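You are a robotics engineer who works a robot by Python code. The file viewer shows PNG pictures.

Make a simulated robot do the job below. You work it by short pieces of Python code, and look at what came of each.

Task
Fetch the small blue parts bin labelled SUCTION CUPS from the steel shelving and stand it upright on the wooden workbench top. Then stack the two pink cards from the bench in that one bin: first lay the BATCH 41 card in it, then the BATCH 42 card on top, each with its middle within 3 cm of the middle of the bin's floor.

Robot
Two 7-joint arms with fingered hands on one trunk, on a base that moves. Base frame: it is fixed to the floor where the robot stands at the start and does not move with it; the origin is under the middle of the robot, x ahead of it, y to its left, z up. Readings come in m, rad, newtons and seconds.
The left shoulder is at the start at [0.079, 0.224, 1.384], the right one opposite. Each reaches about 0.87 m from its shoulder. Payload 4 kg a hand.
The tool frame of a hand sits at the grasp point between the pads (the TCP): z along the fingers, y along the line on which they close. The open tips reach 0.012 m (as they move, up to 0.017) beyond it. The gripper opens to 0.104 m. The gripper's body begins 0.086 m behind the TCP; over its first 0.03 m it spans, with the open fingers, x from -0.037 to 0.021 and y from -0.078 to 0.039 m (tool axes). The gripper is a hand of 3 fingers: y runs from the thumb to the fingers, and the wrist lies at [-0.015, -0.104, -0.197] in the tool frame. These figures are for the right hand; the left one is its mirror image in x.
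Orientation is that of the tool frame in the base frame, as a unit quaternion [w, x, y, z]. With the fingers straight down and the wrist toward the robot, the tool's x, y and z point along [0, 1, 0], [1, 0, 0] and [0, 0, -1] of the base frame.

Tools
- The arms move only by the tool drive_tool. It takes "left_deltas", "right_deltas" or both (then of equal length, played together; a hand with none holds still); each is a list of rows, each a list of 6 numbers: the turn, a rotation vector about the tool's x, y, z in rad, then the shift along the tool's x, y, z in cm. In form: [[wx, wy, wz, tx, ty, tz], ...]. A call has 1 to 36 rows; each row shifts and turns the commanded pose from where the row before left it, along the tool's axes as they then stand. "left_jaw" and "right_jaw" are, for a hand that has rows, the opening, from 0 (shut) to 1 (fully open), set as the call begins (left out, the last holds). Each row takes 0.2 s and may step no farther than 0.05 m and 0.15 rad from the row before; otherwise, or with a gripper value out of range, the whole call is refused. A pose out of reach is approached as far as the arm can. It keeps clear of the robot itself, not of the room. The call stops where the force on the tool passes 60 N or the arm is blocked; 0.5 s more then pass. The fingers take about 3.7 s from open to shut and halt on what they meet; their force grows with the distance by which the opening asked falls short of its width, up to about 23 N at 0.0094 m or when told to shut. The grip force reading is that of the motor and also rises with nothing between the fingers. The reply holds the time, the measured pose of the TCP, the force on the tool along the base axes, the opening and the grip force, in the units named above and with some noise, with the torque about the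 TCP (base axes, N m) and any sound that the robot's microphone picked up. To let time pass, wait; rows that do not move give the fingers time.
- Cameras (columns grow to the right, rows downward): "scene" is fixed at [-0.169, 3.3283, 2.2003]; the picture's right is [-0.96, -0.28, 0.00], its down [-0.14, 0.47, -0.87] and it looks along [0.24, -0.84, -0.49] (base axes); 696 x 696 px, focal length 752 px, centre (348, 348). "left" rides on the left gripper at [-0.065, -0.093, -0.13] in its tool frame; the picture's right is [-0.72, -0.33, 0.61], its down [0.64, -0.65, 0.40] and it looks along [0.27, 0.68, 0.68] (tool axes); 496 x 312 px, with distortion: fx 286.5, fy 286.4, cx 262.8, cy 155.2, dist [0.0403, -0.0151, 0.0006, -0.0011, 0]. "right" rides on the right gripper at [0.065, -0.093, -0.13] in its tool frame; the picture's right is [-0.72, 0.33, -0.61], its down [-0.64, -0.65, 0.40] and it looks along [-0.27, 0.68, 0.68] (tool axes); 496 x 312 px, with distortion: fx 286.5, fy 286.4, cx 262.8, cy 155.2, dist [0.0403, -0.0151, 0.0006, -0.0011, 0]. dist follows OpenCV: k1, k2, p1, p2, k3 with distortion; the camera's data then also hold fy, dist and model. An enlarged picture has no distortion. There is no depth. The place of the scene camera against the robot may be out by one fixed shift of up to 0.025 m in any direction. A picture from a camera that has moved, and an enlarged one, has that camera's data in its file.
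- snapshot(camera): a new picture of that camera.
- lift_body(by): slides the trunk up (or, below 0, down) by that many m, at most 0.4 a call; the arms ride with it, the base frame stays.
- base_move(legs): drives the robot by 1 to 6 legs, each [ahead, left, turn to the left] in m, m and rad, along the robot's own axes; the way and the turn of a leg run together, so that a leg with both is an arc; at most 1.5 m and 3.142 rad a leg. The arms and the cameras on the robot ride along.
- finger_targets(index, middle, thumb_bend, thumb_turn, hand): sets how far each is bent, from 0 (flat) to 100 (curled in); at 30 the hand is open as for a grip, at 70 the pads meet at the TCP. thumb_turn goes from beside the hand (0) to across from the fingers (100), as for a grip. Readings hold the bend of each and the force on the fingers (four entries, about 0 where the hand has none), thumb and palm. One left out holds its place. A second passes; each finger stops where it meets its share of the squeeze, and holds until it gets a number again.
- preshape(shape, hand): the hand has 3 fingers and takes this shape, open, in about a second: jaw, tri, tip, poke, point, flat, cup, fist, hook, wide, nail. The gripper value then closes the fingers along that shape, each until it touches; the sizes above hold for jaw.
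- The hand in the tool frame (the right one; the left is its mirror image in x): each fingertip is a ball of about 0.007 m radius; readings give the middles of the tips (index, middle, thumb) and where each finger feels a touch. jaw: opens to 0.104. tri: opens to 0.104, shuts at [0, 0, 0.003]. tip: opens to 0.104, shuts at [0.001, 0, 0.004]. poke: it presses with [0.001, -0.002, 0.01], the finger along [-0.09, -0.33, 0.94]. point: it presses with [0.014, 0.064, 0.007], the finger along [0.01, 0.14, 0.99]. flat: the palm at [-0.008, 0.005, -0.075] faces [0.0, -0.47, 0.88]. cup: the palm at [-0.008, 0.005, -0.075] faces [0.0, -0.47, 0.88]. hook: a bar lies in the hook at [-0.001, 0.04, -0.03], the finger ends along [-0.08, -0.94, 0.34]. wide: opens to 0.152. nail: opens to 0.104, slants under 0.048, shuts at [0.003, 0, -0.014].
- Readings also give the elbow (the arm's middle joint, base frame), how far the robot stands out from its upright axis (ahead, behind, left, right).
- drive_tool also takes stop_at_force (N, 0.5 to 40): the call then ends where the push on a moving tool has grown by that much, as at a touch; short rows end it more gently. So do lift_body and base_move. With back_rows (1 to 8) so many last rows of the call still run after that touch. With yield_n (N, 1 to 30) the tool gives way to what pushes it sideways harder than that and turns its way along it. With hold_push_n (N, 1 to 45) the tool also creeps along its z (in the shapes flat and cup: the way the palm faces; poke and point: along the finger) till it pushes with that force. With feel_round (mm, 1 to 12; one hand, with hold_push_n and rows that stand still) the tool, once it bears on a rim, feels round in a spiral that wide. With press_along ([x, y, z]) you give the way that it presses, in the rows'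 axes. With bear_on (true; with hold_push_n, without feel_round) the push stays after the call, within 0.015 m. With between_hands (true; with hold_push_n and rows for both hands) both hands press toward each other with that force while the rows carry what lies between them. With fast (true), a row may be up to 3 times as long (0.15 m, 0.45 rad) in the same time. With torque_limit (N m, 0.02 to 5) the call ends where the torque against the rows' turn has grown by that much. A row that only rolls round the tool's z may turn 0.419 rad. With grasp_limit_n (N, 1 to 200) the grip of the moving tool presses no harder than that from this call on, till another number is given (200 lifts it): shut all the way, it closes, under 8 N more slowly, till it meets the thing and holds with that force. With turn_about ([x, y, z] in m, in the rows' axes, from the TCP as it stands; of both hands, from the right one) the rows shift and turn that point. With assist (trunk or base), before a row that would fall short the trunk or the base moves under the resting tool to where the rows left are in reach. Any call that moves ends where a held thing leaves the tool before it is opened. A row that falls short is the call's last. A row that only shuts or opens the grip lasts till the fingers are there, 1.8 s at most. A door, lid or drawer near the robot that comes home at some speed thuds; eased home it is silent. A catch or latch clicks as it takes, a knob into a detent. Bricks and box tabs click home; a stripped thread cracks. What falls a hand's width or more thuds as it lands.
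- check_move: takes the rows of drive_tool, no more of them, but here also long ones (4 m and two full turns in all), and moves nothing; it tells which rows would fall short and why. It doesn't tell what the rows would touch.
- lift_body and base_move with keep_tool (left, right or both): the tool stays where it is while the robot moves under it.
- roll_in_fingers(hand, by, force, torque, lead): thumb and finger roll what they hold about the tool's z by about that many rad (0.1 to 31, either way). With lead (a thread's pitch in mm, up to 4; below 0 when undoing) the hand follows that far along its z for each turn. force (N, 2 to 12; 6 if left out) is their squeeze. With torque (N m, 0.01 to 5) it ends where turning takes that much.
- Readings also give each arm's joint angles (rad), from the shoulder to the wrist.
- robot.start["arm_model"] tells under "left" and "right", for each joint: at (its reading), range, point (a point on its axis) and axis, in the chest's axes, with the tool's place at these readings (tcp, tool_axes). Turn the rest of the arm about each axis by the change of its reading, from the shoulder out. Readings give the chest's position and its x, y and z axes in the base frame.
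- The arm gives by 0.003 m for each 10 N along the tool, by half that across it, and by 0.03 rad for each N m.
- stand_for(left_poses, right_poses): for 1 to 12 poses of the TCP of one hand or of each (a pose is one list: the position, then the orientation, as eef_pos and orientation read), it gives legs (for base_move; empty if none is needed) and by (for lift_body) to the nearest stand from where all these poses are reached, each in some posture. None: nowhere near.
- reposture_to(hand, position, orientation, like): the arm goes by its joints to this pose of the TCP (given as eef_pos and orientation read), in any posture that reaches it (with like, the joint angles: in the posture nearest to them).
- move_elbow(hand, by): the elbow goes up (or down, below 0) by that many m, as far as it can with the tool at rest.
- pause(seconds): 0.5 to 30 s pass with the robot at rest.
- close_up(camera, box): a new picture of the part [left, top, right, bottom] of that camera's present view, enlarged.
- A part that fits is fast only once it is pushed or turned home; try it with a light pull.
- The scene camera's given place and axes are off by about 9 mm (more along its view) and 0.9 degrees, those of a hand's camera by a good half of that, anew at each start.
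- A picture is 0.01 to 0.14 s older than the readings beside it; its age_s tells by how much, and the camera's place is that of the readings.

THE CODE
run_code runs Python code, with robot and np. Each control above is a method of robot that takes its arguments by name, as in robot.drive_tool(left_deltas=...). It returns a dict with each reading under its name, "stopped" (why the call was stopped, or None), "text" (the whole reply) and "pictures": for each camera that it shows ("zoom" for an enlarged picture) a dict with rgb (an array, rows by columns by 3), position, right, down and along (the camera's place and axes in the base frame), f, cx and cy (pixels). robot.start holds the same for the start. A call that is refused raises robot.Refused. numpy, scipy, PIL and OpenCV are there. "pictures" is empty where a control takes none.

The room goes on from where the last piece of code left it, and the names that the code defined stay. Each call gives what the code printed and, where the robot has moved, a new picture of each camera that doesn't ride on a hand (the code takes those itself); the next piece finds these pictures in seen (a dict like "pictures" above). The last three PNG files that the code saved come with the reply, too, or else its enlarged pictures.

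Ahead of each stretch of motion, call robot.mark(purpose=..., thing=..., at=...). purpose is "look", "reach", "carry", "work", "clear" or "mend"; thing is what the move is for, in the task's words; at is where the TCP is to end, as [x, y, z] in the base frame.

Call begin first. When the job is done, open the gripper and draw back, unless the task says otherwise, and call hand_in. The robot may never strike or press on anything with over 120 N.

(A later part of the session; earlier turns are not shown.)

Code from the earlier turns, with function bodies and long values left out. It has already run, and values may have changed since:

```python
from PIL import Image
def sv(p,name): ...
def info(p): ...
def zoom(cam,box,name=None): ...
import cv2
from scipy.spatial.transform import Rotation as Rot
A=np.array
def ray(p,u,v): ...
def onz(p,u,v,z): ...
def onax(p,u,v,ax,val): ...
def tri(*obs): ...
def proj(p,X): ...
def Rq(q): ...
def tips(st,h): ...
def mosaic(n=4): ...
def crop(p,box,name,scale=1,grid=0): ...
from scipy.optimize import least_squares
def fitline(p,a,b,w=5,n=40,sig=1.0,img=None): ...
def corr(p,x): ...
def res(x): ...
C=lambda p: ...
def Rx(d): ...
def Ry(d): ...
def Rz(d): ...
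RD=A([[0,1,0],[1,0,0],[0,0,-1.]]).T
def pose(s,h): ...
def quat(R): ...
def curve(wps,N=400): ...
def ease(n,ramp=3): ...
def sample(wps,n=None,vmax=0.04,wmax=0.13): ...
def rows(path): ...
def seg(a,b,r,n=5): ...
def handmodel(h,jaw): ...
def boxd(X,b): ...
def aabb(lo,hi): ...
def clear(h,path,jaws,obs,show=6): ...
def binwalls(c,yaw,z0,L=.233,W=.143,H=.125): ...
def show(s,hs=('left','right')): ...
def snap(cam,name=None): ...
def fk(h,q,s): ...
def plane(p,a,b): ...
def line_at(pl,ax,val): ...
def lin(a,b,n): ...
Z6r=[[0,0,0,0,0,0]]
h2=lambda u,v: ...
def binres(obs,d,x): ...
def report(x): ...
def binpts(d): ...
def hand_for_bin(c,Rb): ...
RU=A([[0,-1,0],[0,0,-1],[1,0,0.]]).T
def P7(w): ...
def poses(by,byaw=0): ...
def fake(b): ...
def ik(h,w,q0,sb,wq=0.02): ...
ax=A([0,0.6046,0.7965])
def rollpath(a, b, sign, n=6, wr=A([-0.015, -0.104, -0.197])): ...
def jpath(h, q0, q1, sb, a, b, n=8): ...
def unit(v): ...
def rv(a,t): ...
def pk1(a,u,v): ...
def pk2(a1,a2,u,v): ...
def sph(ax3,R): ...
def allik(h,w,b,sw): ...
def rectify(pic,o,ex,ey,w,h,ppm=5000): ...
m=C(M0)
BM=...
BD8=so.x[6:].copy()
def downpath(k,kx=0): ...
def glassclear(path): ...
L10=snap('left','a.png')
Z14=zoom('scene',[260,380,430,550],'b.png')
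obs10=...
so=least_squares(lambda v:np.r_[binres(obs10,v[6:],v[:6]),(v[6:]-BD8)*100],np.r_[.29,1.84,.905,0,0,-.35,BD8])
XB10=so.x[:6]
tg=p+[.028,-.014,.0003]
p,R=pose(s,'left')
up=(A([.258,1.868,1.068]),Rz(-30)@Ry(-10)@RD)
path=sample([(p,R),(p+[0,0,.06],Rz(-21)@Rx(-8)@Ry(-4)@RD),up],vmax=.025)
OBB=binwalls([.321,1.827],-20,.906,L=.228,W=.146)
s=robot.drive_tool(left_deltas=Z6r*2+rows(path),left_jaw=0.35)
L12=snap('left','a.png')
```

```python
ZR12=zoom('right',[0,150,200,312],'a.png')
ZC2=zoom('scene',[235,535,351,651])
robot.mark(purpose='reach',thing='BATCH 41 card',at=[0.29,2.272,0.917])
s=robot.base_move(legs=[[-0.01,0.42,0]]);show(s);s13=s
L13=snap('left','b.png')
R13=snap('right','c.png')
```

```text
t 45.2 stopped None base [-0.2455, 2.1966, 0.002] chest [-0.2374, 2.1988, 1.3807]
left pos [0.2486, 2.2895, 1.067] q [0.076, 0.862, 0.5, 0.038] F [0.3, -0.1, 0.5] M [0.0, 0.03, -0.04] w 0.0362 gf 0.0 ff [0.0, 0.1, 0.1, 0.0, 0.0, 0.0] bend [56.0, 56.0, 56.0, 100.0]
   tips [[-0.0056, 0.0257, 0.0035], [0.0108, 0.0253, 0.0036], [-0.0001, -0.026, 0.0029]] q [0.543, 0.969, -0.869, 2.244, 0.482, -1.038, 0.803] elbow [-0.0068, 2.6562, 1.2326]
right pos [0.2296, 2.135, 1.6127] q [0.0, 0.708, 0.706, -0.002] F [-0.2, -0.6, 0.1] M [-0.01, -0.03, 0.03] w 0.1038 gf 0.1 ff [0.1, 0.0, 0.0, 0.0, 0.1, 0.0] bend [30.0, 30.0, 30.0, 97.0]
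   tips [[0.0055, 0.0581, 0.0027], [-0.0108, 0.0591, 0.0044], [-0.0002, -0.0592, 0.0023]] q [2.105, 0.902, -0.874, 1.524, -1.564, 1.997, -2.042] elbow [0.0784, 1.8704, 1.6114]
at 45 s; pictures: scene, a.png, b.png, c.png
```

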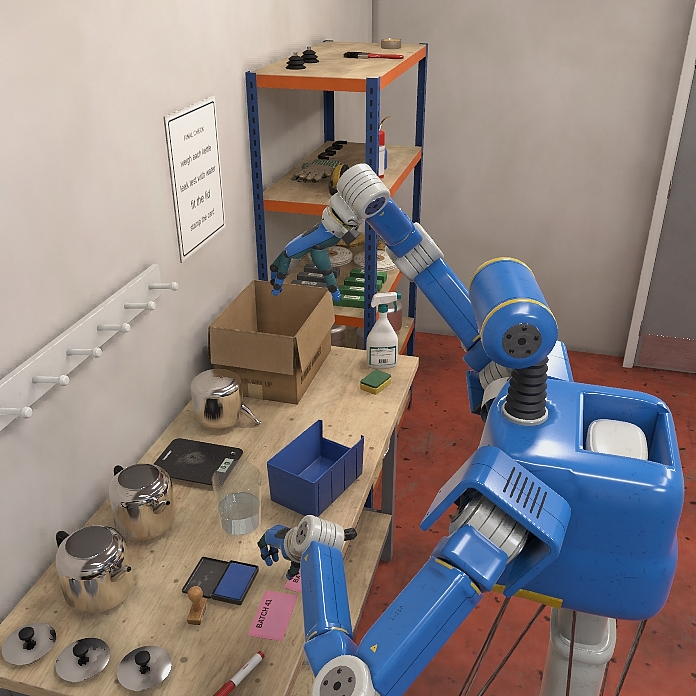

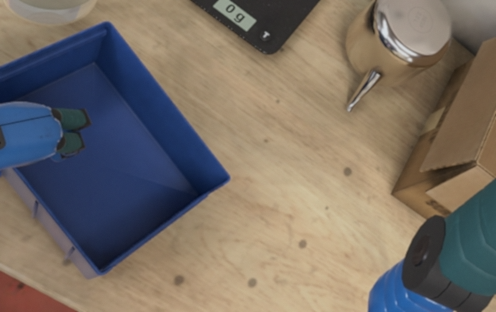

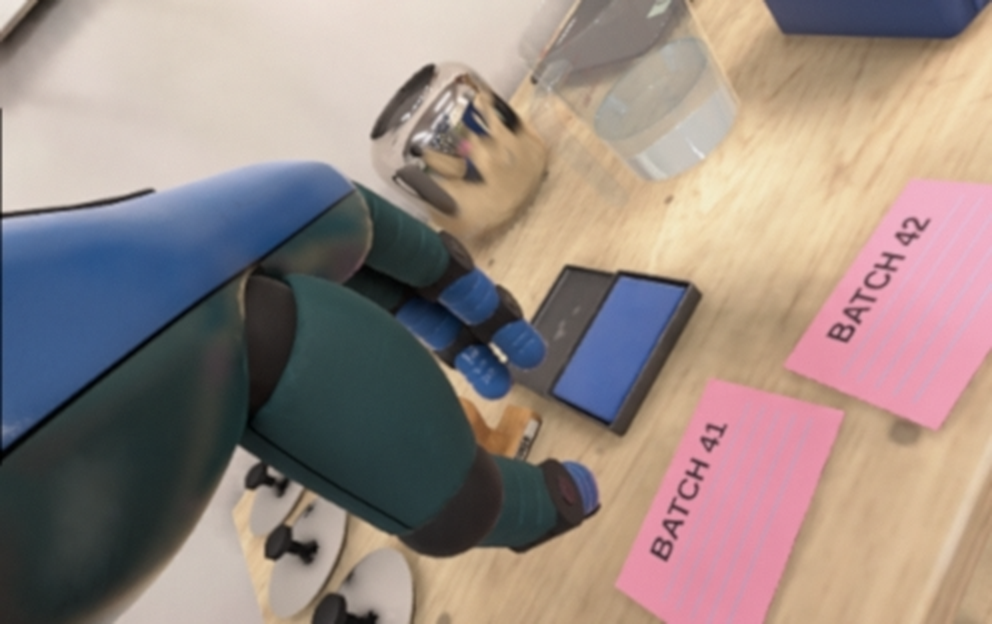

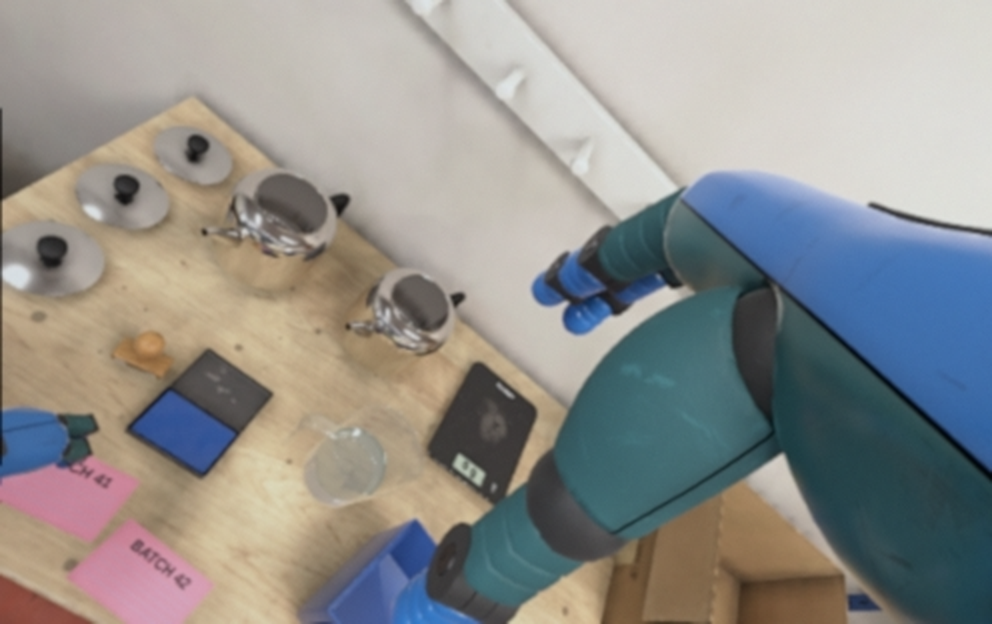

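```python
Z17=zoom('scene',[258,410,374,526],'a.png')
for k,uv in [('c41a',(710,378)),('c41b',(844,412)),('c41d',(615,585)),('c42a',(910,180)),('c42c',(936,431)),('c42d',(785,366)),('k1',(668,199))]:
    print(k,onz(L13,*h2(*uv),.907),onz(m,*BM[k],.907))
print('edge',[onz(L13,u/2,v/2,.907) for u,v in[(925,600),(985,470)]])
for k,uv in [('c41a',(139,483)),('c41b',(91,543)),('c42a',(214,585)),('c42c',(68,576)),('c42d',(129,519))]:
    print(k,onz(R13,*h2(*uv),.907))
ZB_=.907
c41=A([onz(m,*BM['c41'+k],ZB_) for k in 'abcd']);c42=A([onz(m,*BM['c42'+k],ZB_) for k in 'abcd'])
for c in(c41,c42): print(c.mean(0),np.linalg.norm(c-np.roll(c,1,0),axis=1),np.degrees(np.arctan2(*(c[0]-c[3]+c[1]-c[2])[:2]*[1,-1])))
```

```text
c41a [0.3229 2.2122 0.907 ] [0.3229 2.2115 0.907 ]
c41b [0.2492 2.2068 0.907 ] [0.2477 2.2051 0.907 ]
c41d [0.3138 2.3356 0.907 ] [0.3133 2.3369 0.907 ]
c42a [0.2725 2.0709 0.907 ] [0.2685 2.0669 0.907 ]
c42c [0.2133 2.2022 0.907 ] [0.2111 2.2011 0.907 ]
c42d [0.2858 2.1927 0.907 ] [0.2854 2.192  0.907 ]
k1 [0.4345 2.0874 0.907 ] [0.4358 2.084  0.907 ]
edge [array([0.1944, 2.2665, 0.907 ]), array([0.1936, 2.2114, 0.907 ])]
c41a [0.3269 2.2117 0.907 ]
c41b [0.2544 2.206  0.907 ]
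c42a [0.277 2.069 0.907]
c42c [0.2201 2.2006 0.907 ]
c42d [0.291  2.1928 0.907 ]
[0.2806 2.2713 0.907 ] [0.1258 0.0755 0.1267 0.0749] 4.269758155742675
[0.2402 2.1337 0.907 ] [0.1262 0.073  0.1269 0.0749] -7.302368157102384
at 45 s; pictures: a.png
```

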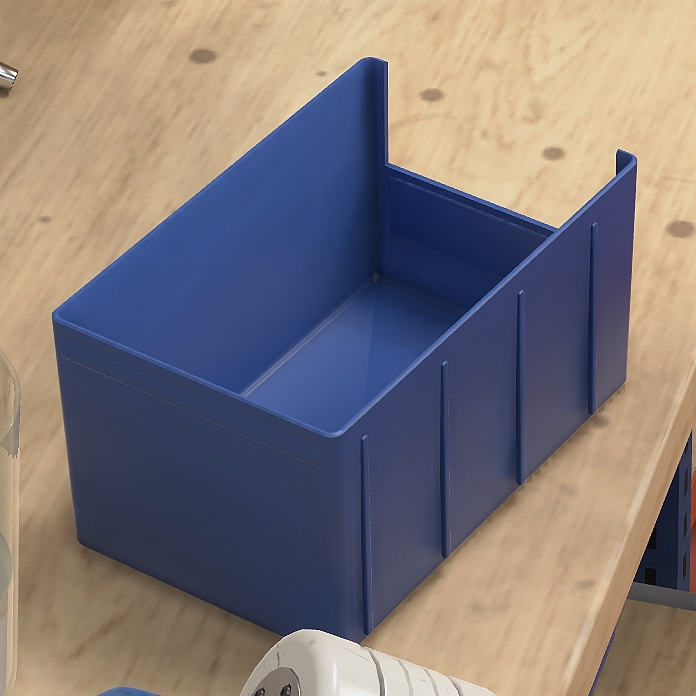

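```python
z17=C(Z17)
fb=onz(z17,77,541,ZB_);print('far back bottom',fb,'top',onax(z17,51,315,1,fb[1]+.002))
nf=onz(z17,627,384,ZB_);print('near front bottom',nf,'top',onax(z17,638,158,1,nf[1]-.002))
print(tri((z17,638,158),(L12,*h2(890,176))),tri((z17,366,55),(L12,*h2(648,115))))
print('floor corner',tri((z17,376,276),(L12,*h2(742,256))),onz(z17,376,276,.911))
for zr in(1.029,1.032):
    rim=A([onz(z17,*uv,zr) for uv in[(49,316),(366,54),(640,157),(336,442)]]);print(rim,rim.mean(0),np.linalg.norm(rim-np.roll(rim,1,0),axis=1))
    d=rim[0]-rim[1]+rim[3]-rim[2];print(np.degrees(np.arctan2(-d[0],d[1])))
    print('  L12',[onz(L12,*h2(*uv),zr) for uv in[(648,115),(890,176),(495,620),(497,280)]])
b=[-.2404,2.1988,0]
PP=(A([.115,2.268,.9075]),RU)
qr=A(s13['right_joint angles']);pr,Rr=pose(s13,'right')
for sw in(20,40,60):
    o=[o for o in allik('right',PP,b,[sw]) if o[1][5]<0][0];print(o[1].round(2),o[2],o[3].round(2),o[4].round(2))
    if sw==40:
        for t in np.linspace(0,1,11):
            f=fk('right',qr+(o[1]-qr)*t,s13);print('    ',f[0].round(3),f[2][5].round(3),f[2][3].round(3))
```

```text
far back bottom [0.4191 1.9191 0.907 ] top [0.4233 1.9211 1.0294]
near front bottom [0.2166 1.7512 0.907 ] top [0.213  1.7492 1.0314]
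(array([0.2131, 1.7507, 1.0332]), [0.0009, 0.0009]) (array([0.3545, 1.6987, 1.0249]), [0.0023, 0.0023])
floor corner (array([0.3475, 1.7126, 0.9131]), [0.0005, 0.0005]) [0.3489 1.7092 0.911 ]
[[0.424  1.9214 1.029 ]
 [0.3541 1.6999 1.029 ]
 [0.2131 1.7451 1.029 ]
 [0.2825 1.9685 1.029 ]] [0.3184 1.8337 1.029 ] [0.1492 0.2323 0.1481 0.2339]
-17.387629084697604
  L12 [array([0.3454, 1.7063, 1.029 ]), array([0.2167, 1.7465, 1.029 ]), array([0.2676, 1.9272, 1.029 ]), array([0.3847, 1.8125, 1.029 ])]
[[0.4225 1.925  1.032 ]
 [0.3527 1.7041 1.032 ]
 [0.2121 1.7492 1.032 ]
 [0.2813 1.972  1.032 ]] [0.3171 1.8376 1.032 ] [0.1488 0.2317 0.1477 0.2333]
-17.387629084697593
  L12 [array([0.341 , 1.7096, 1.032 ]), array([0.2149, 1.7489, 1.032 ]), array([0.2648, 1.926 , 1.032 ]), array([0.3796, 1.8136, 1.032 ])]
[-0.07  0.09 -1.31  1.52 -0.98 -1.26 -1.61] 0.49144268877693037 [ 0.07 -0.22 -0.29] [ 0.16  0.08 -0.37]
[ 0.17  0.13 -1.52  1.52 -0.76 -1.45 -1.45] 0.5287073200678325 [ 0.14 -0.23 -0.29] [ 0.16  0.08 -0.37]
     [0.228 2.134 1.614] [0.123 2.119 1.811] [0.076 1.873 1.61 ]
     [0.279 2.212 1.52 ] [0.211 2.14  1.721] [0.116 1.881 1.558]
     [0.301 2.284 1.432] [0.274 2.155 1.613] [0.144 1.886 1.496]
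     [0.306 2.343 1.358] [0.309 2.167 1.496] [0.158 1.891 1.428]
     [0.308 2.385 1.297] [0.313 2.176 1.376] [0.158 1.895 1.357]
     [0.311 2.406 1.239] [0.289 2.185 1.262] [0.142 1.9   1.287]
     [0.315 2.405 1.175] [0.239 2.195 1.162] [0.112 1.906 1.222]
     [0.307 2.384 1.099] [0.169 2.208 1.08 ] [0.068 1.915 1.165]
     [0.272 2.347 1.015] [0.084 2.226 1.022] [0.014 1.927 1.118]
     [0.203 2.302 0.935] [-0.007  2.247  0.99 ] [-0.047  1.943  1.085]
     [0.1   2.257 0.878] [-0.097  2.273  0.983] [-0.112  1.963  1.066]
[ 0.42  0.11 -1.73  1.52 -0.52 -1.59 -1.26] 0.4161192233530473 [ 0.21 -0.22 -0.27] [ 0.16  0.08 -0.37]
at 45 s; pictures: none, as the robot has not moved
```

```python
BINC=A([.3175,1.836]);BYAW=-17.4;ZFL=.911
OBB=binwalls(BINC,BYAW,.906,L=.230,W=.148,H=.125)
OBB['bench']=aabb([.190,1.07,.865],[.85,2.6,.907]);OBB['jug']=aabb([.405,1.94,.9],[.53,2.12,1.06])
def armspheres(h,q,sb,jaw):
    p,R,pts,_=fk(h,q,sb)
    S=[(p+R@a,r) for v in handmodel(h,jaw).values() for a,r in v]+seg(pts[3],pts[5],.05,8)+seg(pts[1],pts[3],.06,8)
    return A([a for a,r in S]),A([r for a,r in S])
def sdist(a,b): return (np.linalg.norm(a[0][:,None]-b[0][None],axis=2)-a[1][:,None]-b[1][None]).min()
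LS=armspheres('left',A(s13['left_joint angles']),s13,.35)
for y,z_,yaw in((2.15,.92,0),(2.1,.92,0),(2.05,.93,0),(2.1,.96,0),(2.1,.96,15),(2.0,.95,0)):
  for sw in(20,50,80):
    w=(A([.11,y,z_]),Rz(yaw)@RU)
    o=[o for o in allik('right',w,b,[sw]) if o[1][5]<0]
    if not o: continue
    q1,e_=ik('right',w,o[0][1],s13,.01)
    dl=[];do=[];ys=[]
    for t in np.linspace(0,1,21):
        S_=armspheres('right',qr+(q1-qr)*t,s13,1.);dl.append(sdist(S_,LS));do.append(min((boxd(S_[0],bx)-S_[1]).min() for bx in OBB.values()));ys.append(fk('right',qr+(q1-qr)*t,s13)[0])
    print(y,z_,yaw,sw,q1.round(2),'left',round(min(dl),3),'obs',round(min(do),3),A(ys).max(0).round(2))
```

```text
2.15 0.92 0 20 [-0.21  0.37 -1.13  1.92 -0.92 -1.15 -1.81] left -0.018 obs 0.003 [0.29 2.35 1.61]
2.15 0.92 0 50 [ 0.19  0.49 -1.5   1.93 -0.72 -1.47 -1.5 ] left -0.021 obs -0.002 [0.29 2.36 1.61]
2.15 0.92 0 80 [ 0.61  0.43 -1.89  1.93 -0.42 -1.71 -1.13] left -0.026 obs -0.01 [0.29 2.4  1.61]
2.1 0.92 0 20 [-0.33  0.46 -1.    2.   -0.91 -1.01 -1.85] left -0.0 obs 0.005 [0.29 2.32 1.61]
2.1 0.92 0 50 [ 0.07  0.63 -1.39  2.01 -0.77 -1.35 -1.53] left 0.003 obs 0.0 [0.29 2.33 1.61]
2.1 0.92 0 80 [ 0.52  0.61 -1.84  2.01 -0.54 -1.62 -1.17] left -0.017 obs -0.007 [0.3  2.36 1.61]
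2.05 0.93 0 20 [-0.47  0.51 -0.82  2.09 -0.85 -0.86 -1.95] left 0.005 obs 0.005 [0.28 2.3  1.61]
2.05 0.93 0 50 [-0.1   0.75 -1.21  2.1  -0.8  -1.19 -1.6 ] left 0.016 obs 0.005 [0.29 2.3  1.61]
2.05 0.93 0 80 [ 0.39  0.8  -1.72  2.11 -0.64 -1.49 -1.25] left 0.012 obs 0.003 [0.3  2.32 1.61]
2.1 0.96 0 20 [-0.32  0.49 -1.01  2.14 -0.85 -1.1  -1.94] left -0.014 obs 0.028 [0.28 2.33 1.61]
2.1 0.96 0 50 [ 0.1   0.66 -1.4   2.15 -0.73 -1.44 -1.6 ] left -0.009 obs 0.023 [0.28 2.34 1.61]
2.1 0.96 0 80 [ 0.57  0.63 -1.84  2.15 -0.5  -1.71 -1.21] left -0.021 obs 0.02 [0.28 2.37 1.61]
2.1 0.96 15 20 [-0.46  0.54 -0.83  2.19 -0.64 -0.76 -2.27] left -0.015 obs 0.032 [0.27 2.3  1.61]
2.1 0.96 15 50 [-0.08  0.78 -1.2   2.21 -0.71 -1.04 -1.83] left -0.016 obs 0.028 [0.28 2.3  1.61]
2.1 0.96 15 80 [ 0.42  0.84 -1.71  2.21 -0.65 -1.34 -1.44] left -0.014 obs 0.026 [0.28 2.32 1.61]
2.0 0.95 0 20 [-0.62  0.51 -0.6   2.19 -0.69 -0.7  -2.15] left 0.031 obs 0.02 [0.27 2.29 1.61]
2.0 0.95 0 50 [-0.32  0.82 -0.94  2.2  -0.77 -0.99 -1.73] left 0.035 obs 0.015 [0.29 2.27 1.61]
2.0 0.95 0 80 [ 0.17  0.99 -1.48  2.21 -0.72 -1.31 -1.35] left 0.029 obs 0.012 [0.3  2.28 1.61]
at 45 s; pictures: none, as the robot has not moved
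```

```python
RBIN=Rz(BYAW)
def binp(x,y,z): return np.r_[BINC,0]+RBIN@A([x,y,0])+A([0,0,z])
def cycle(yc):
    return [(A([.171,yc,.9075]),RU),(A([.17,yc-.07,.99]),Rz(-3)@Ry(15)@RU),(binp(-.03,0.02,1.12),RBIN@Ry(58)@RU),(binp(.015,0,.965),RBIN@Ry(68)@RU),(binp(-.01,0,1.07),RBIN@Ry(62)@RU)]
back=[(A([.17,2.03,1.04]),Rz(-8)@Ry(30)@RU),(A([.12,2.134,.9075]),RU)]
wr=A([-.015,-.104,-.197])
def rdown(wmid,hmid,r0=0,r1=1,n=12):
    w0=pr+Rr@wr;w1=PP[0]+PP[1]@wr
    h0=Rr@ax;h1=PP[1]@ax
    cw=2*A(wmid)-(w0+w1)/2;ch=2*unit(hmid)-(h0+h1)/2
    Rs=[Rr];hs=[unit(h0)];ts=np.linspace(0,1,n+1)
    for t in ts[1:]:
        h_=unit((1-t)**2*h0+2*t*(1-t)*ch+t*t*h1);c=np.cross(hs[-1],h_)
        Rs.append(Rot.from_rotvec(c/max(np.linalg.norm(c),1e-9)*np.arcsin(np.linalg.norm(c))).as_matrix()@Rs[-1]);hs.append(h_)
    ang=Rot.from_matrix(Rs[-1].T@PP[1]).as_rotvec()@unit(ax)%(2*np.pi)
    out=[]
    for t,R_ in zip(ts,Rs):
        R_=R_@rv(unit(ax),ang*np.clip((t-r0)/(r1-r0),0,1));out.append(((1-t)**2*w0+2*t*(1-t)*cw+t*t*w1-R_@wr,R_))
    return out
for wmid in([.2,2.05,1.33],[.2,1.98,1.3],[.22,2.12,1.33]):
  for hmid in([.6,0,-.8],[.85,0,-.5],[.85,-.3,-.4],[.7,.3,-.6],[1,0,-.2]):
    pth=rdown(wmid,hmid,n=10)
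    print(wmid,hmid,robot.check_move(right_deltas=rows(pth+cycle(2.27)+back+cycle(2.134)))['text'].split('\n')[0][:150])
```

```text
[0.2, 2.05, 1.33] [0.6, 0, -0.8] every row is in reach
[0.2, 2.05, 1.33] [0.85, 0, -0.5] every row is in reach
[0.2, 2.05, 1.33] [0.85, -0.3, -0.4] every row is in reach
[0.2, 2.05, 1.33] [0.7, 0.3, -0.6] right hand would fall short: row 7, 8, 9, 10, 11, 12, 13 (row 7: joint 5 at its end (1 is at the shoulder); short by 0.062 m and 0.262 rad; another po
[0.2, 2.05, 1.33] [1, 0, -0.2] right hand would fall short: row 5, 6, 7 (row 5: joint 5 at its end (1 is at the shoulder); short by 0.05 m and 0.244 rad; another posture of the arm 
[0.2, 1.98, 1.3] [0.6, 0, -0.8] every row is in reach
[0.2, 1.98, 1.3] [0.85, 0, -0.5] right hand would fall short: row 6, 7, 8, 9, 10, 11, 12 (row 6: joint 5 at its end (1 is at the shoulder); short by 0.056 m and 0.262 rad; another pos
[0.2, 1.98, 1.3] [0.85, -0.3, -0.4] every row is in reach
[0.2, 1.98, 1.3] [0.7, 0.3, -0.6] right hand would fall short: row 7, 8, 9, 10, 11, 12, 13 (row 7: joint 5 at its end (1 is at the shoulder); short by 0.049 m and 0.209 rad; another po
[0.2, 1.98, 1.3] [1, 0, -0.2] right hand would fall short: row 5, 6, 7, 8, 9, 10, 11, 12 (row 5: joint 5 at its end (1 is at the shoulder); short by 0.065 m and 0.314 rad; another 
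[0.22, 2.12, 1.33] [0.6, 0, -0.8] every row is in reach
[0.22, 2.12, 1.33] [0.85, 0, -0.5] every row is in reach
[0.22, 2.12, 1.33] [0.85, -0.3, -0.4] every row is in reach
[0.22, 2.12, 1.33] [0.7, 0.3, -0.6] right hand would fall short: row 7, 8, 9 (row 7: joint 5 at its end (1 is at the shoulder); short by 0.055 m and 0.227 rad; another posture of the arm
[0.22, 2.12, 1.33] [1, 0, -0.2] every row is in reach
at 45 s; pictures: scene
```

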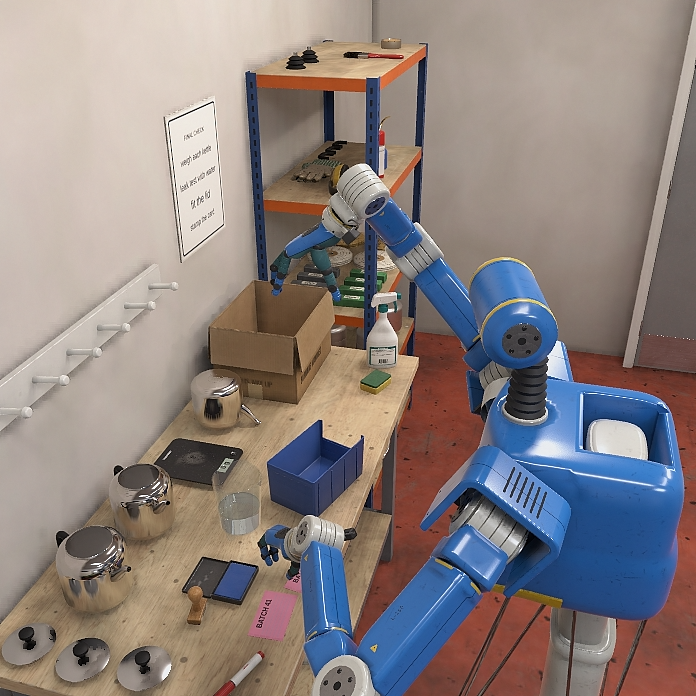

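```python
RP=Rz(-60)@Ry(-10)@RD
PK=A([-.001,-.002,.010])
def poke(x,y,z): return (A([x,y,z])-RP@PK,RP)
hov=poke(.2806+.013,2.2713+.001,ZB_+.013)
PP=(A([.115,2.268,.9075]),RU)
pthR=sample(rdown([.18,2.07,1.33],[.75,-.15,-.6],n=16),vmax=.046,wmax=.14);n=len(pthR)-1;print(n)
pl=sample([pose(s13,'left'),hov],n=14);pthL=pl+[pl[-1]]*(n-14)
def hs(h,w,jaw):
    S=[(w[0]+w[1]@a,r) for v in handmodel(h,jaw).values() for a,r in v];return A([a for a,r in S]),A([r for a,r in S])
print(A([sdist(hs('left',a,.3),hs('right',c,.5)) for a,c in zip(pthL,pthR)]).round(3))
clear('right',pthR,.5,OBB,4)
print(A([w[0] for w in pthR[::3]]).round(3))
print(robot.check_move(left_deltas=rows(pthL),right_deltas=rows(pthR))['text'])
endL=poke(.21,2.272,ZB_)
print(robot.check_move(left_deltas=rows([pose(s13,'left'),hov,endL,poke(.25,2.134,.95),poke(.21,2.134,ZB_)]))['text'])
print('hands at pinch',sdist(hs('left',endL,0),hs('right',(A([.171,2.27,.9075]),RU),.25)))
```

```text
29
[0.37  0.369 0.364 0.357 0.35  0.343 0.337 0.331 0.325 0.318 0.312 0.301 0.285 0.267 0.245 0.222 0.199 0.175 0.151 0.127 0.104 0.084 0.069 0.066
 0.073 0.091 0.105 0.108 0.113 0.115]
   ('fingers', 'bench') (0.0025, 25)
   ('fingers', 'jug') (0.0599, 18)
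   ('thumb', 'bench') (0.0601, 26)
   ('palm', 'bench') (0.0609, 23)
[[0.23  2.135 1.613]
 [0.258 2.118 1.564]
 [0.308 2.089 1.466]
 [0.346 2.071 1.371]
 [0.365 2.065 1.278]
 [0.361 2.074 1.19 ]
 [0.33  2.1   1.11 ]
 [0.277 2.141 1.038]
 [0.208 2.194 0.974]
 [0.134 2.253 0.919]]
every row is in reach
left fingertips at the last pose, as now bent (base frame): [[0.303, 2.247, 0.931], [0.318, 2.255, 0.931], [0.283, 2.293, 0.923]]
right fingertips at the last pose, as now bent (base frame): [[0.118, 2.261, 0.851], [0.119, 2.278, 0.85], [0.117, 2.267, 0.968]]
every row is in reach
left fingertips at the last pose, as now bent (base frame): [[0.219, 2.108, 0.917], [0.234, 2.117, 0.918], [0.199, 2.155, 0.91]]
hands at pinch 0.015560746462837158
at 45 s; pictures: scene
```

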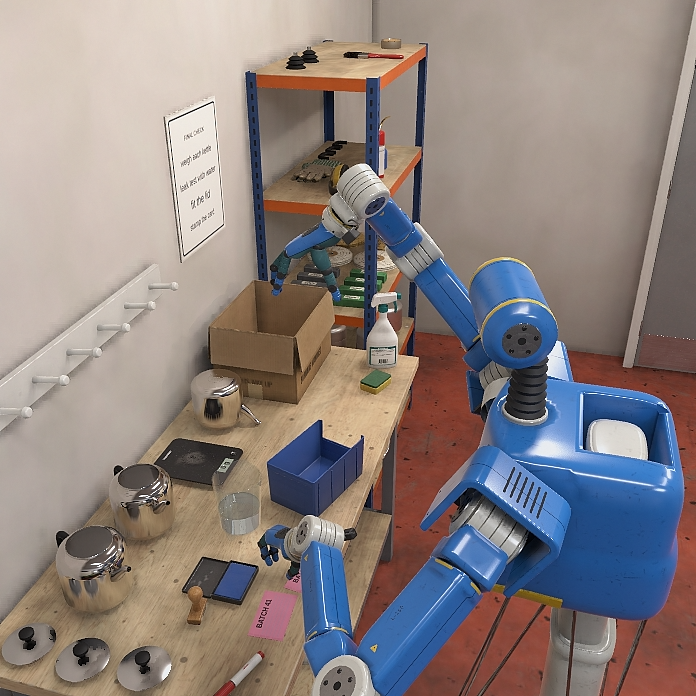

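```python
hov=poke(.2806+.015,2.2713+.012,ZB_+.013)
PP=(A([.105,2.255,.935]),RU)
pthR=sample(rdown([.165,2.07,1.35],[.75,-.15,-.6],n=16),vmax=.046,wmax=.14);n=len(pthR)-1;print(n)
clear('right',pthR,.3,OBB,2)
t1=robot.check_move(right_deltas=rows(pthR[::3]+[pthR[-1],(A([.14,2.27,.9075]),RU)]+cycle(2.27)+back+cycle(2.134)))['text'];print(t1)
assert t1.startswith('every')
s=robot.preshape(shape='poke',hand='left');show(s,['left']);s14=s
pl=sample([pose(s,'left'),hov],n=14);pthL=pl+[pl[-1]]*(n-14)
t2=robot.check_move(left_deltas=rows(pthL),right_deltas=rows(pthR))['text'];print(t2)
snap('left','a.png');
```

```text
29
   ('fingers', 'bench') (0.0365, 25)
   ('thumb', 'bench') (0.0806, 26)
every row is in reach
right fingertips at the last pose, as now bent (base frame): [[0.259, 1.847, 1.041], [0.264, 1.863, 1.04], [0.359, 1.821, 1.097]]
t 46.8 stopped None base [-0.2455, 2.1963, 0.002] chest [-0.2387, 2.1974, 1.381]
left pos [0.2487, 2.2871, 1.067] q [0.076, 0.862, 0.5, 0.039] F [0.0, 0.7, 0.1] M [-0.01, -0.01, 0.01] w 0.0001 gf 0.0 ff [0.0, 0.0, 0.0, 0.1, 0.0, 0.1] bend [66.0, 90.0, 100.0, 94.0]
   tips [[-0.0019, 0.0059, 0.0053], [0.0089, -0.0029, -0.0423], [-0.0106, 0.0011, -0.0387]] q [0.543, 0.969, -0.869, 2.244, 0.48, -1.038, 0.803] elbow [-0.005, 2.656, 1.2315]
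every row is in reach
left fingertips at the last pose, as now bent (base frame): [[0.3, 2.278, 0.927], [0.3, 2.298, 0.972], [0.285, 2.284, 0.968]]
right fingertips at the last pose, as now bent (base frame): [[0.108, 2.247, 0.878], [0.109, 2.264, 0.877], [0.107, 2.253, 0.995]]
at 47 s; pictures: scene, a.png
```

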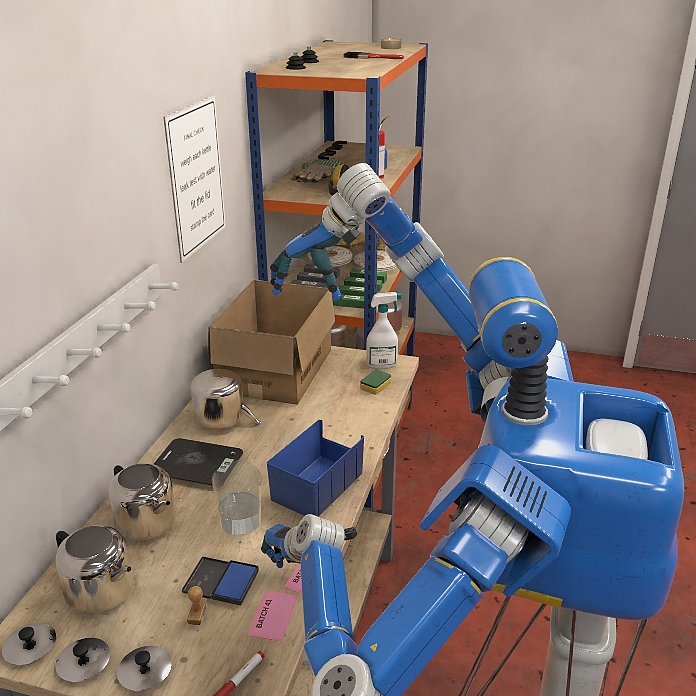

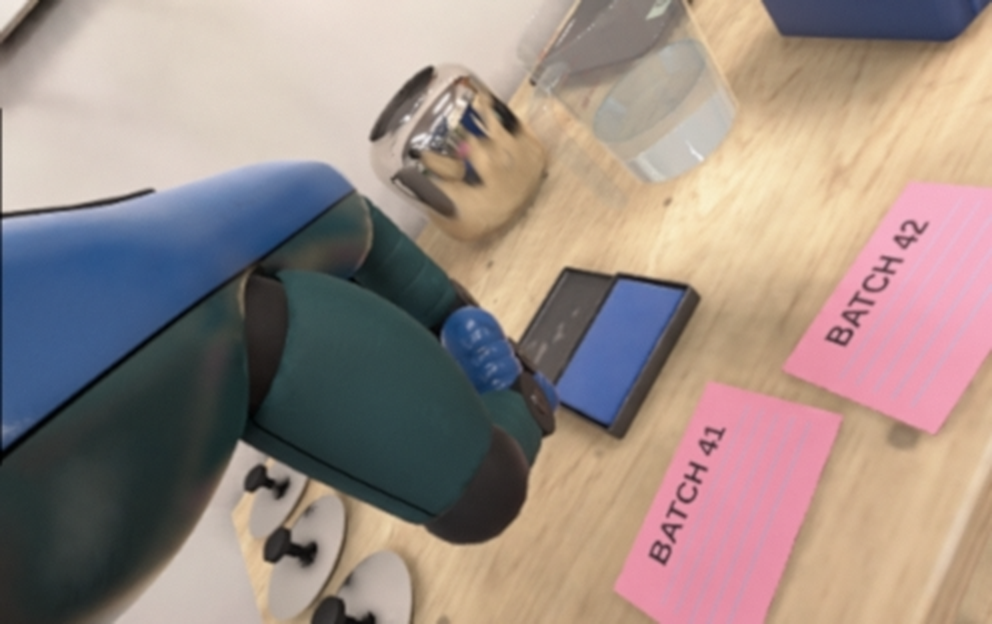

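```python
Z18=zoom('scene',[245,510,315,580],'a.png')
zoom('right',[0,185,83,250],'b.png')
zoom('scene',[260,235,350,325],'c.png');
```

```text
at 47 s; pictures: a.png, b.png, c.png
```

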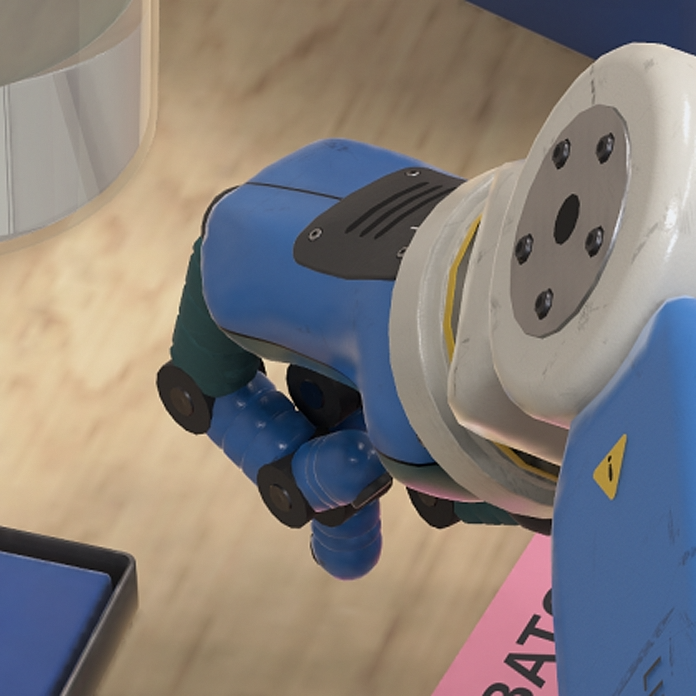

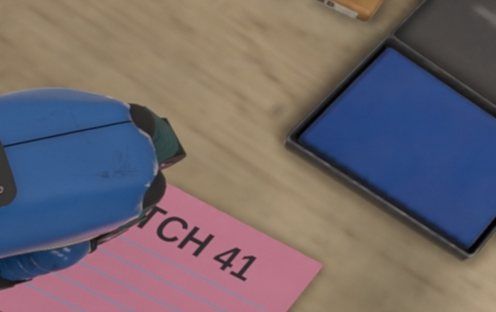

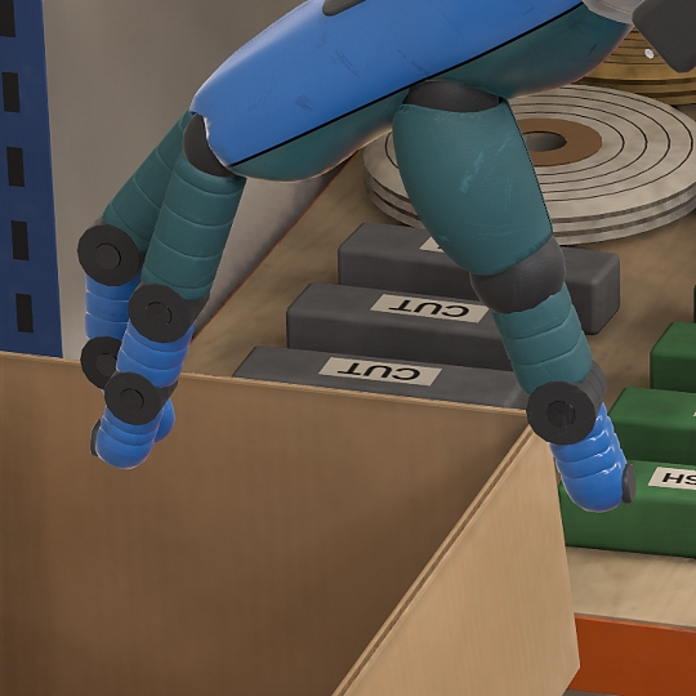

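```python
PK=A([-.002,.006,.005])
def poke(x,y,z): return (A([x,y,z+.007])-RP@PK,RP)
hov=poke(.281+.015,2.2713+.010,ZB_+.012)
pl=sample([pose(s,'left'),hov],n=14);pthL=pl+[pl[-1]]*(n-14)
robot.mark(purpose='reach',thing='BATCH 41 card',at=hov[0].tolist())
s=robot.drive_tool(left_deltas=rows(pthL),right_deltas=rows(pthR),right_jaw=0.25);show(s);s15=s
print(pose(s,'left')[0]-hov[0],pose(s,'right')[0]-PP[0],Rot.from_matrix(pose(s,'right')[1]@RU.T).as_rotvec())
L15=snap('left','a.png');R15=snap('right','b.png');Z19=zoom('scene',[220,510,400,690],'c.png')
```

```text
t 53.8 stopped None base [-0.2455, 2.1963, 0.002] chest [-0.2385, 2.1968, 1.3826]
left pos [0.2952, 2.2882, 0.9293] q [0.084, 0.962, 0.257, 0.022] F [-0.3, -0.5, 0.0] M [-0.01, 0.02, -0.01] w 0.0001 gf 0.0 ff [0.1, 0.0, 0.1, 0.0, 0.0, 0.0] bend [71.0, 93.0, 100.0, 100.0]
   tips [[-0.0027, 0.0001, 0.0025], [0.0092, -0.0032, -0.0474], [-0.0059, -0.0041, -0.0409]] q [0.878, 0.929, -1.443, 1.63, 1.361, -0.26, -0.241] elbow [0.0636, 2.6281, 1.2684]
right pos [0.1037, 2.2531, 0.9357] q [-0.501, 0.501, -0.498, 0.5] F [-0.9, -0.7, -0.3] M [-0.03, -0.03, -0.06] w 0.0261 gf 0.1 ff [0.0, 0.0, 0.0, 0.0, 0.0, 0.1] bend [60.0, 60.0, 60.0, 100.0]
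   tips [[0.0059, 0.0199, 0.0044], [-0.0113, 0.0203, 0.0045], [0.0002, -0.0203, 0.0034]] q [1.127, -0.11, -2.183, 1.731, -2.862, 1.806, 2.531] elbow [0.095, 2.0791, 1.2167]
  > left joints allow a turn about the tool's z of: [0.0, 0.0]
  > right joints allow a turn about the tool's z of: [0.175, -0.524]
[ 0.0009  0.     -0.0006] [-0.0013 -0.0019  0.0007] [-0.002 -0.002  0.004]
at 54 s; pictures: scene, a.png, b.png, c.png
```

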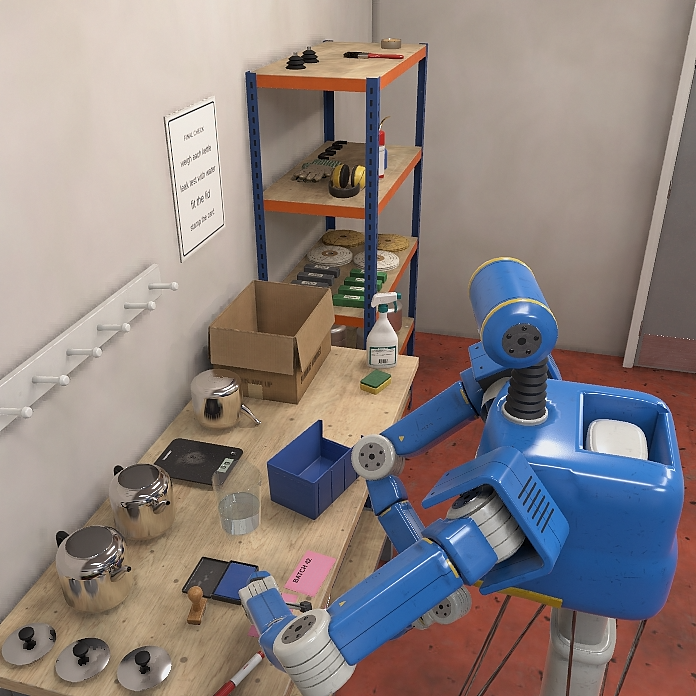

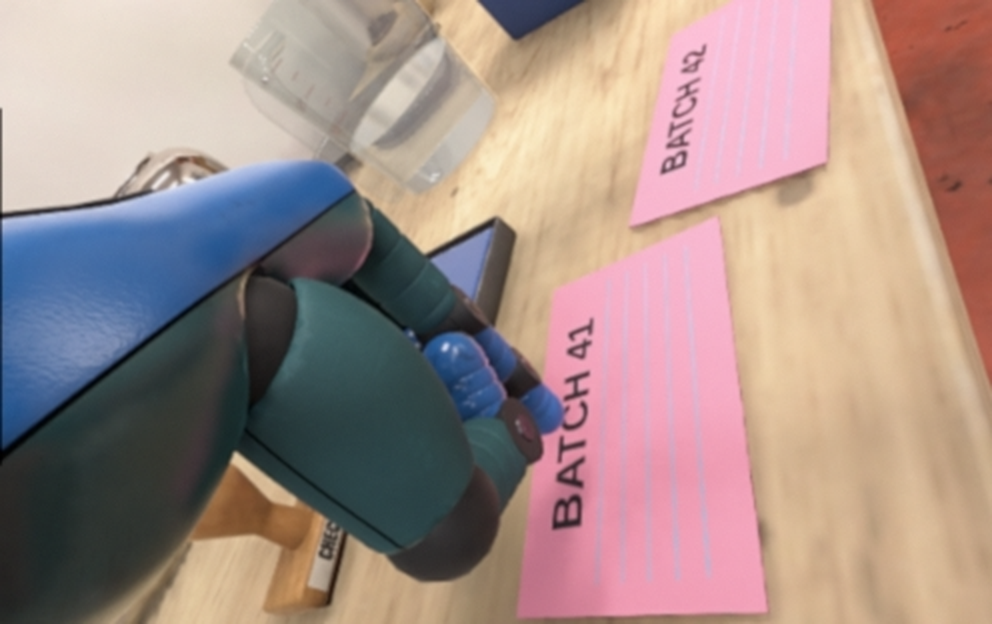

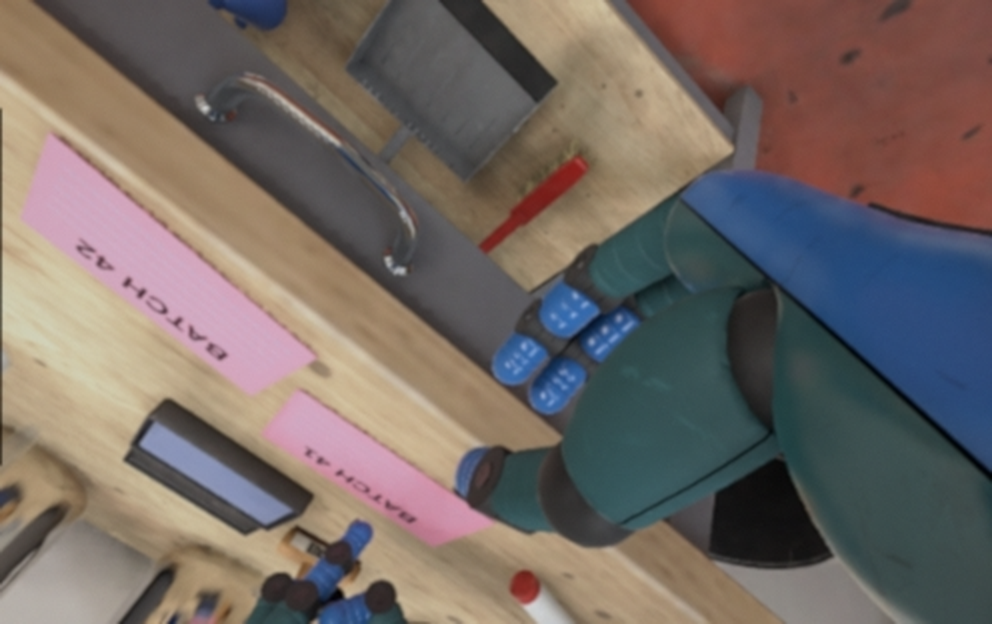

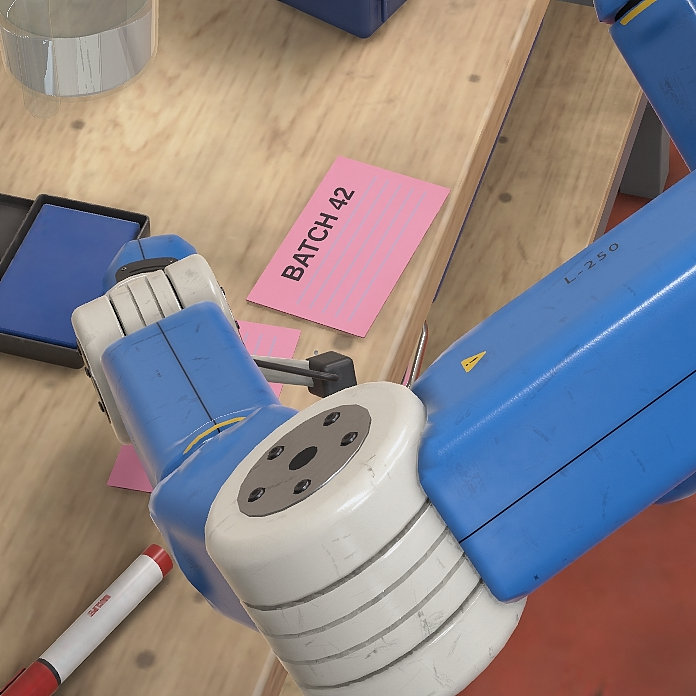

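```python
print('tips L',proj(L15,tips(s15,'left')[0])*2,proj(R15,tips(s15,'left')[0])*2,tips(s15,'left')[0],tri((L15,*h2(545,414)),(R15,*h2(360,532))))
print('tips R',proj(R15,tips(s15,'right'))*2)
for k,a,c in [('c41a',(555,290),(262,437)),('c41b',(718,217),(301,389)),('c41d',(517,617),(436,546)),('c42c',(827,162),(317,357)),('c42d',(629,227),(251,395)),('c42a',(672,38),(20,218))]:
    print(k,tri((L15,*h2(*a)),(R15,*h2(*c))),'L',onz(L15,*h2(*a),ZB_),'R',onz(R15,*h2(*c),ZB_),'S',onz(m,*BM[k],ZB_))
print('c41c',onz(L15,*h2(768,612),ZB_))
print('L edge silhouette',[onz(L15,*h2(*uv),ZB_-.004) for uv in[(873,0),(991,400)]])
print('R edge',[onz(R15,*h2(*uv),ZB_) for uv in[(0,75),(450,432),(700,622)]])
for x in(.19,.193): print('R lower edge',[onax(R15,*h2(*uv),0,x) for uv in[(40,0),(480,365)]])
print('handle',[onax(R15,*h2(*uv),0,.185) for uv in[(245,76),(412,215)]],[onax(m,*uv,0,.185) for uv in[(1320,2385),(1290,2480)]])
```

```text
tips L [546.6947 420.9902] [352.6888 540.8238] [0.2931 2.2864 0.9269] (array([0.2935, 2.2854, 0.9239]), [0.0033, 0.0033])
tips R [[514.3926 366.1559]
 [552.4585 397.5607]
 [481.6585 483.879 ]]
c41a (array([0.3199, 2.2151, 0.9028]), [0.0037, 0.0037]) L [0.3199 2.2147 0.907 ] R [0.2992 2.2152 0.907 ] S [0.3229 2.2115 0.907 ]
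c41b (array([0.2479, 2.2087, 0.9012]), [0.0042, 0.0042]) L [0.2483 2.2094 0.907 ] R [0.2274 2.2094 0.907 ] S [0.2477 2.2051 0.907 ]
c41d (array([0.3137, 2.3377, 0.8994]), [0.0046, 0.0046]) L [0.3113 2.3355 0.907 ] R [0.2851 2.3287 0.907 ] S [0.3133 2.3369 0.907 ]
c42c (array([0.2125, 2.2027, 0.9013]), [0.0036, 0.0036]) L [0.2132 2.2043 0.907 ] R [0.1959 2.2037 0.907 ] S [0.2111 2.2011 0.907 ]
c42d (array([0.2861, 2.1945, 0.9011]), [0.0037, 0.0037]) L [0.2852 2.1961 0.907 ] R [0.2635 2.1957 0.907 ] S [0.2854 2.192  0.907 ]
c42a (array([0.2731, 2.0711, 0.9002]), [0.003, 0.003]) L [0.2712 2.0783 0.907 ] R [0.2508 2.0805 0.907 ] S [0.2685 2.0669 0.907 ]
c41c [0.2387 2.3299 0.907 ]
L edge silhouette [array([0.192 , 2.1296, 0.903 ]), array([0.1919, 2.2867, 0.903 ])]
R edge [array([0.1735, 2.0717, 0.907 ]), array([0.1785, 2.2643, 0.907 ]), array([0.1732, 2.4225, 0.907 ])]
R lower edge [array([0.19  , 2.0425, 0.861 ]), array([0.19  , 2.2661, 0.8608])]
R lower edge [array([0.193 , 2.0404, 0.8587]), array([0.193 , 2.2672, 0.8584])]
handle [array([0.185 , 2.1019, 0.8245]), array([0.185 , 2.1949, 0.8197])] [array([0.185 , 2.1659, 0.8811]), array([0.185 , 2.2241, 0.8683])]
at 54 s; pictures: none, as the robot has not moved
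```

```python
ZRa=zoom('right',[190,155,350,262],'a.png');print(proj(ZRa,tips(s15,'right')),ZRa['f'])
ZRb=zoom('right',[100,160,275,285],'b.png');print(proj(ZRb,tips(s15,'left')[0]))
ZLa=zoom('left',[230,175,320,235],'c.png');print(proj(ZLa,tips(s15,'left')[0]),ZLa['f'])
def big(p,name,k=2,circ=None):
    im=cv2.resize(p['rgb'],None,fx=k,fy=k,interpolation=cv2.INTER_CUBIC)
    if circ is not None:
        for X in np.atleast_2d(circ):
            d=X-A(p['position']);u=unit(np.cross(d,[0,0,1]));v=unit(np.cross(d,u))
            pts=proj(p,A([X+.007*(np.cos(a)*u+np.sin(a)*v) for a in np.linspace(0,6.283,40)]))*k
            cv2.polylines(im,[pts.round().astype(np.int32)],True,(255,255,0),1)
    Image.fromarray(im).save(name)
big(ZRa,'a.png',2,tips(s15,'right'));big(ZRb,'b.png',2,tips(s15,'left')[0]);big(ZLa,'c.png',2,tips(s15,'left')[0])
```

```text
[[210.5158  82.1784]
 [266.1886 128.0549]
 [162.9538 253.4471]] 838.6
[219.593  274.4739]
[239.1386 184.6542] 1493.1
at 54 s; pictures: a.png, b.png, c.png
```

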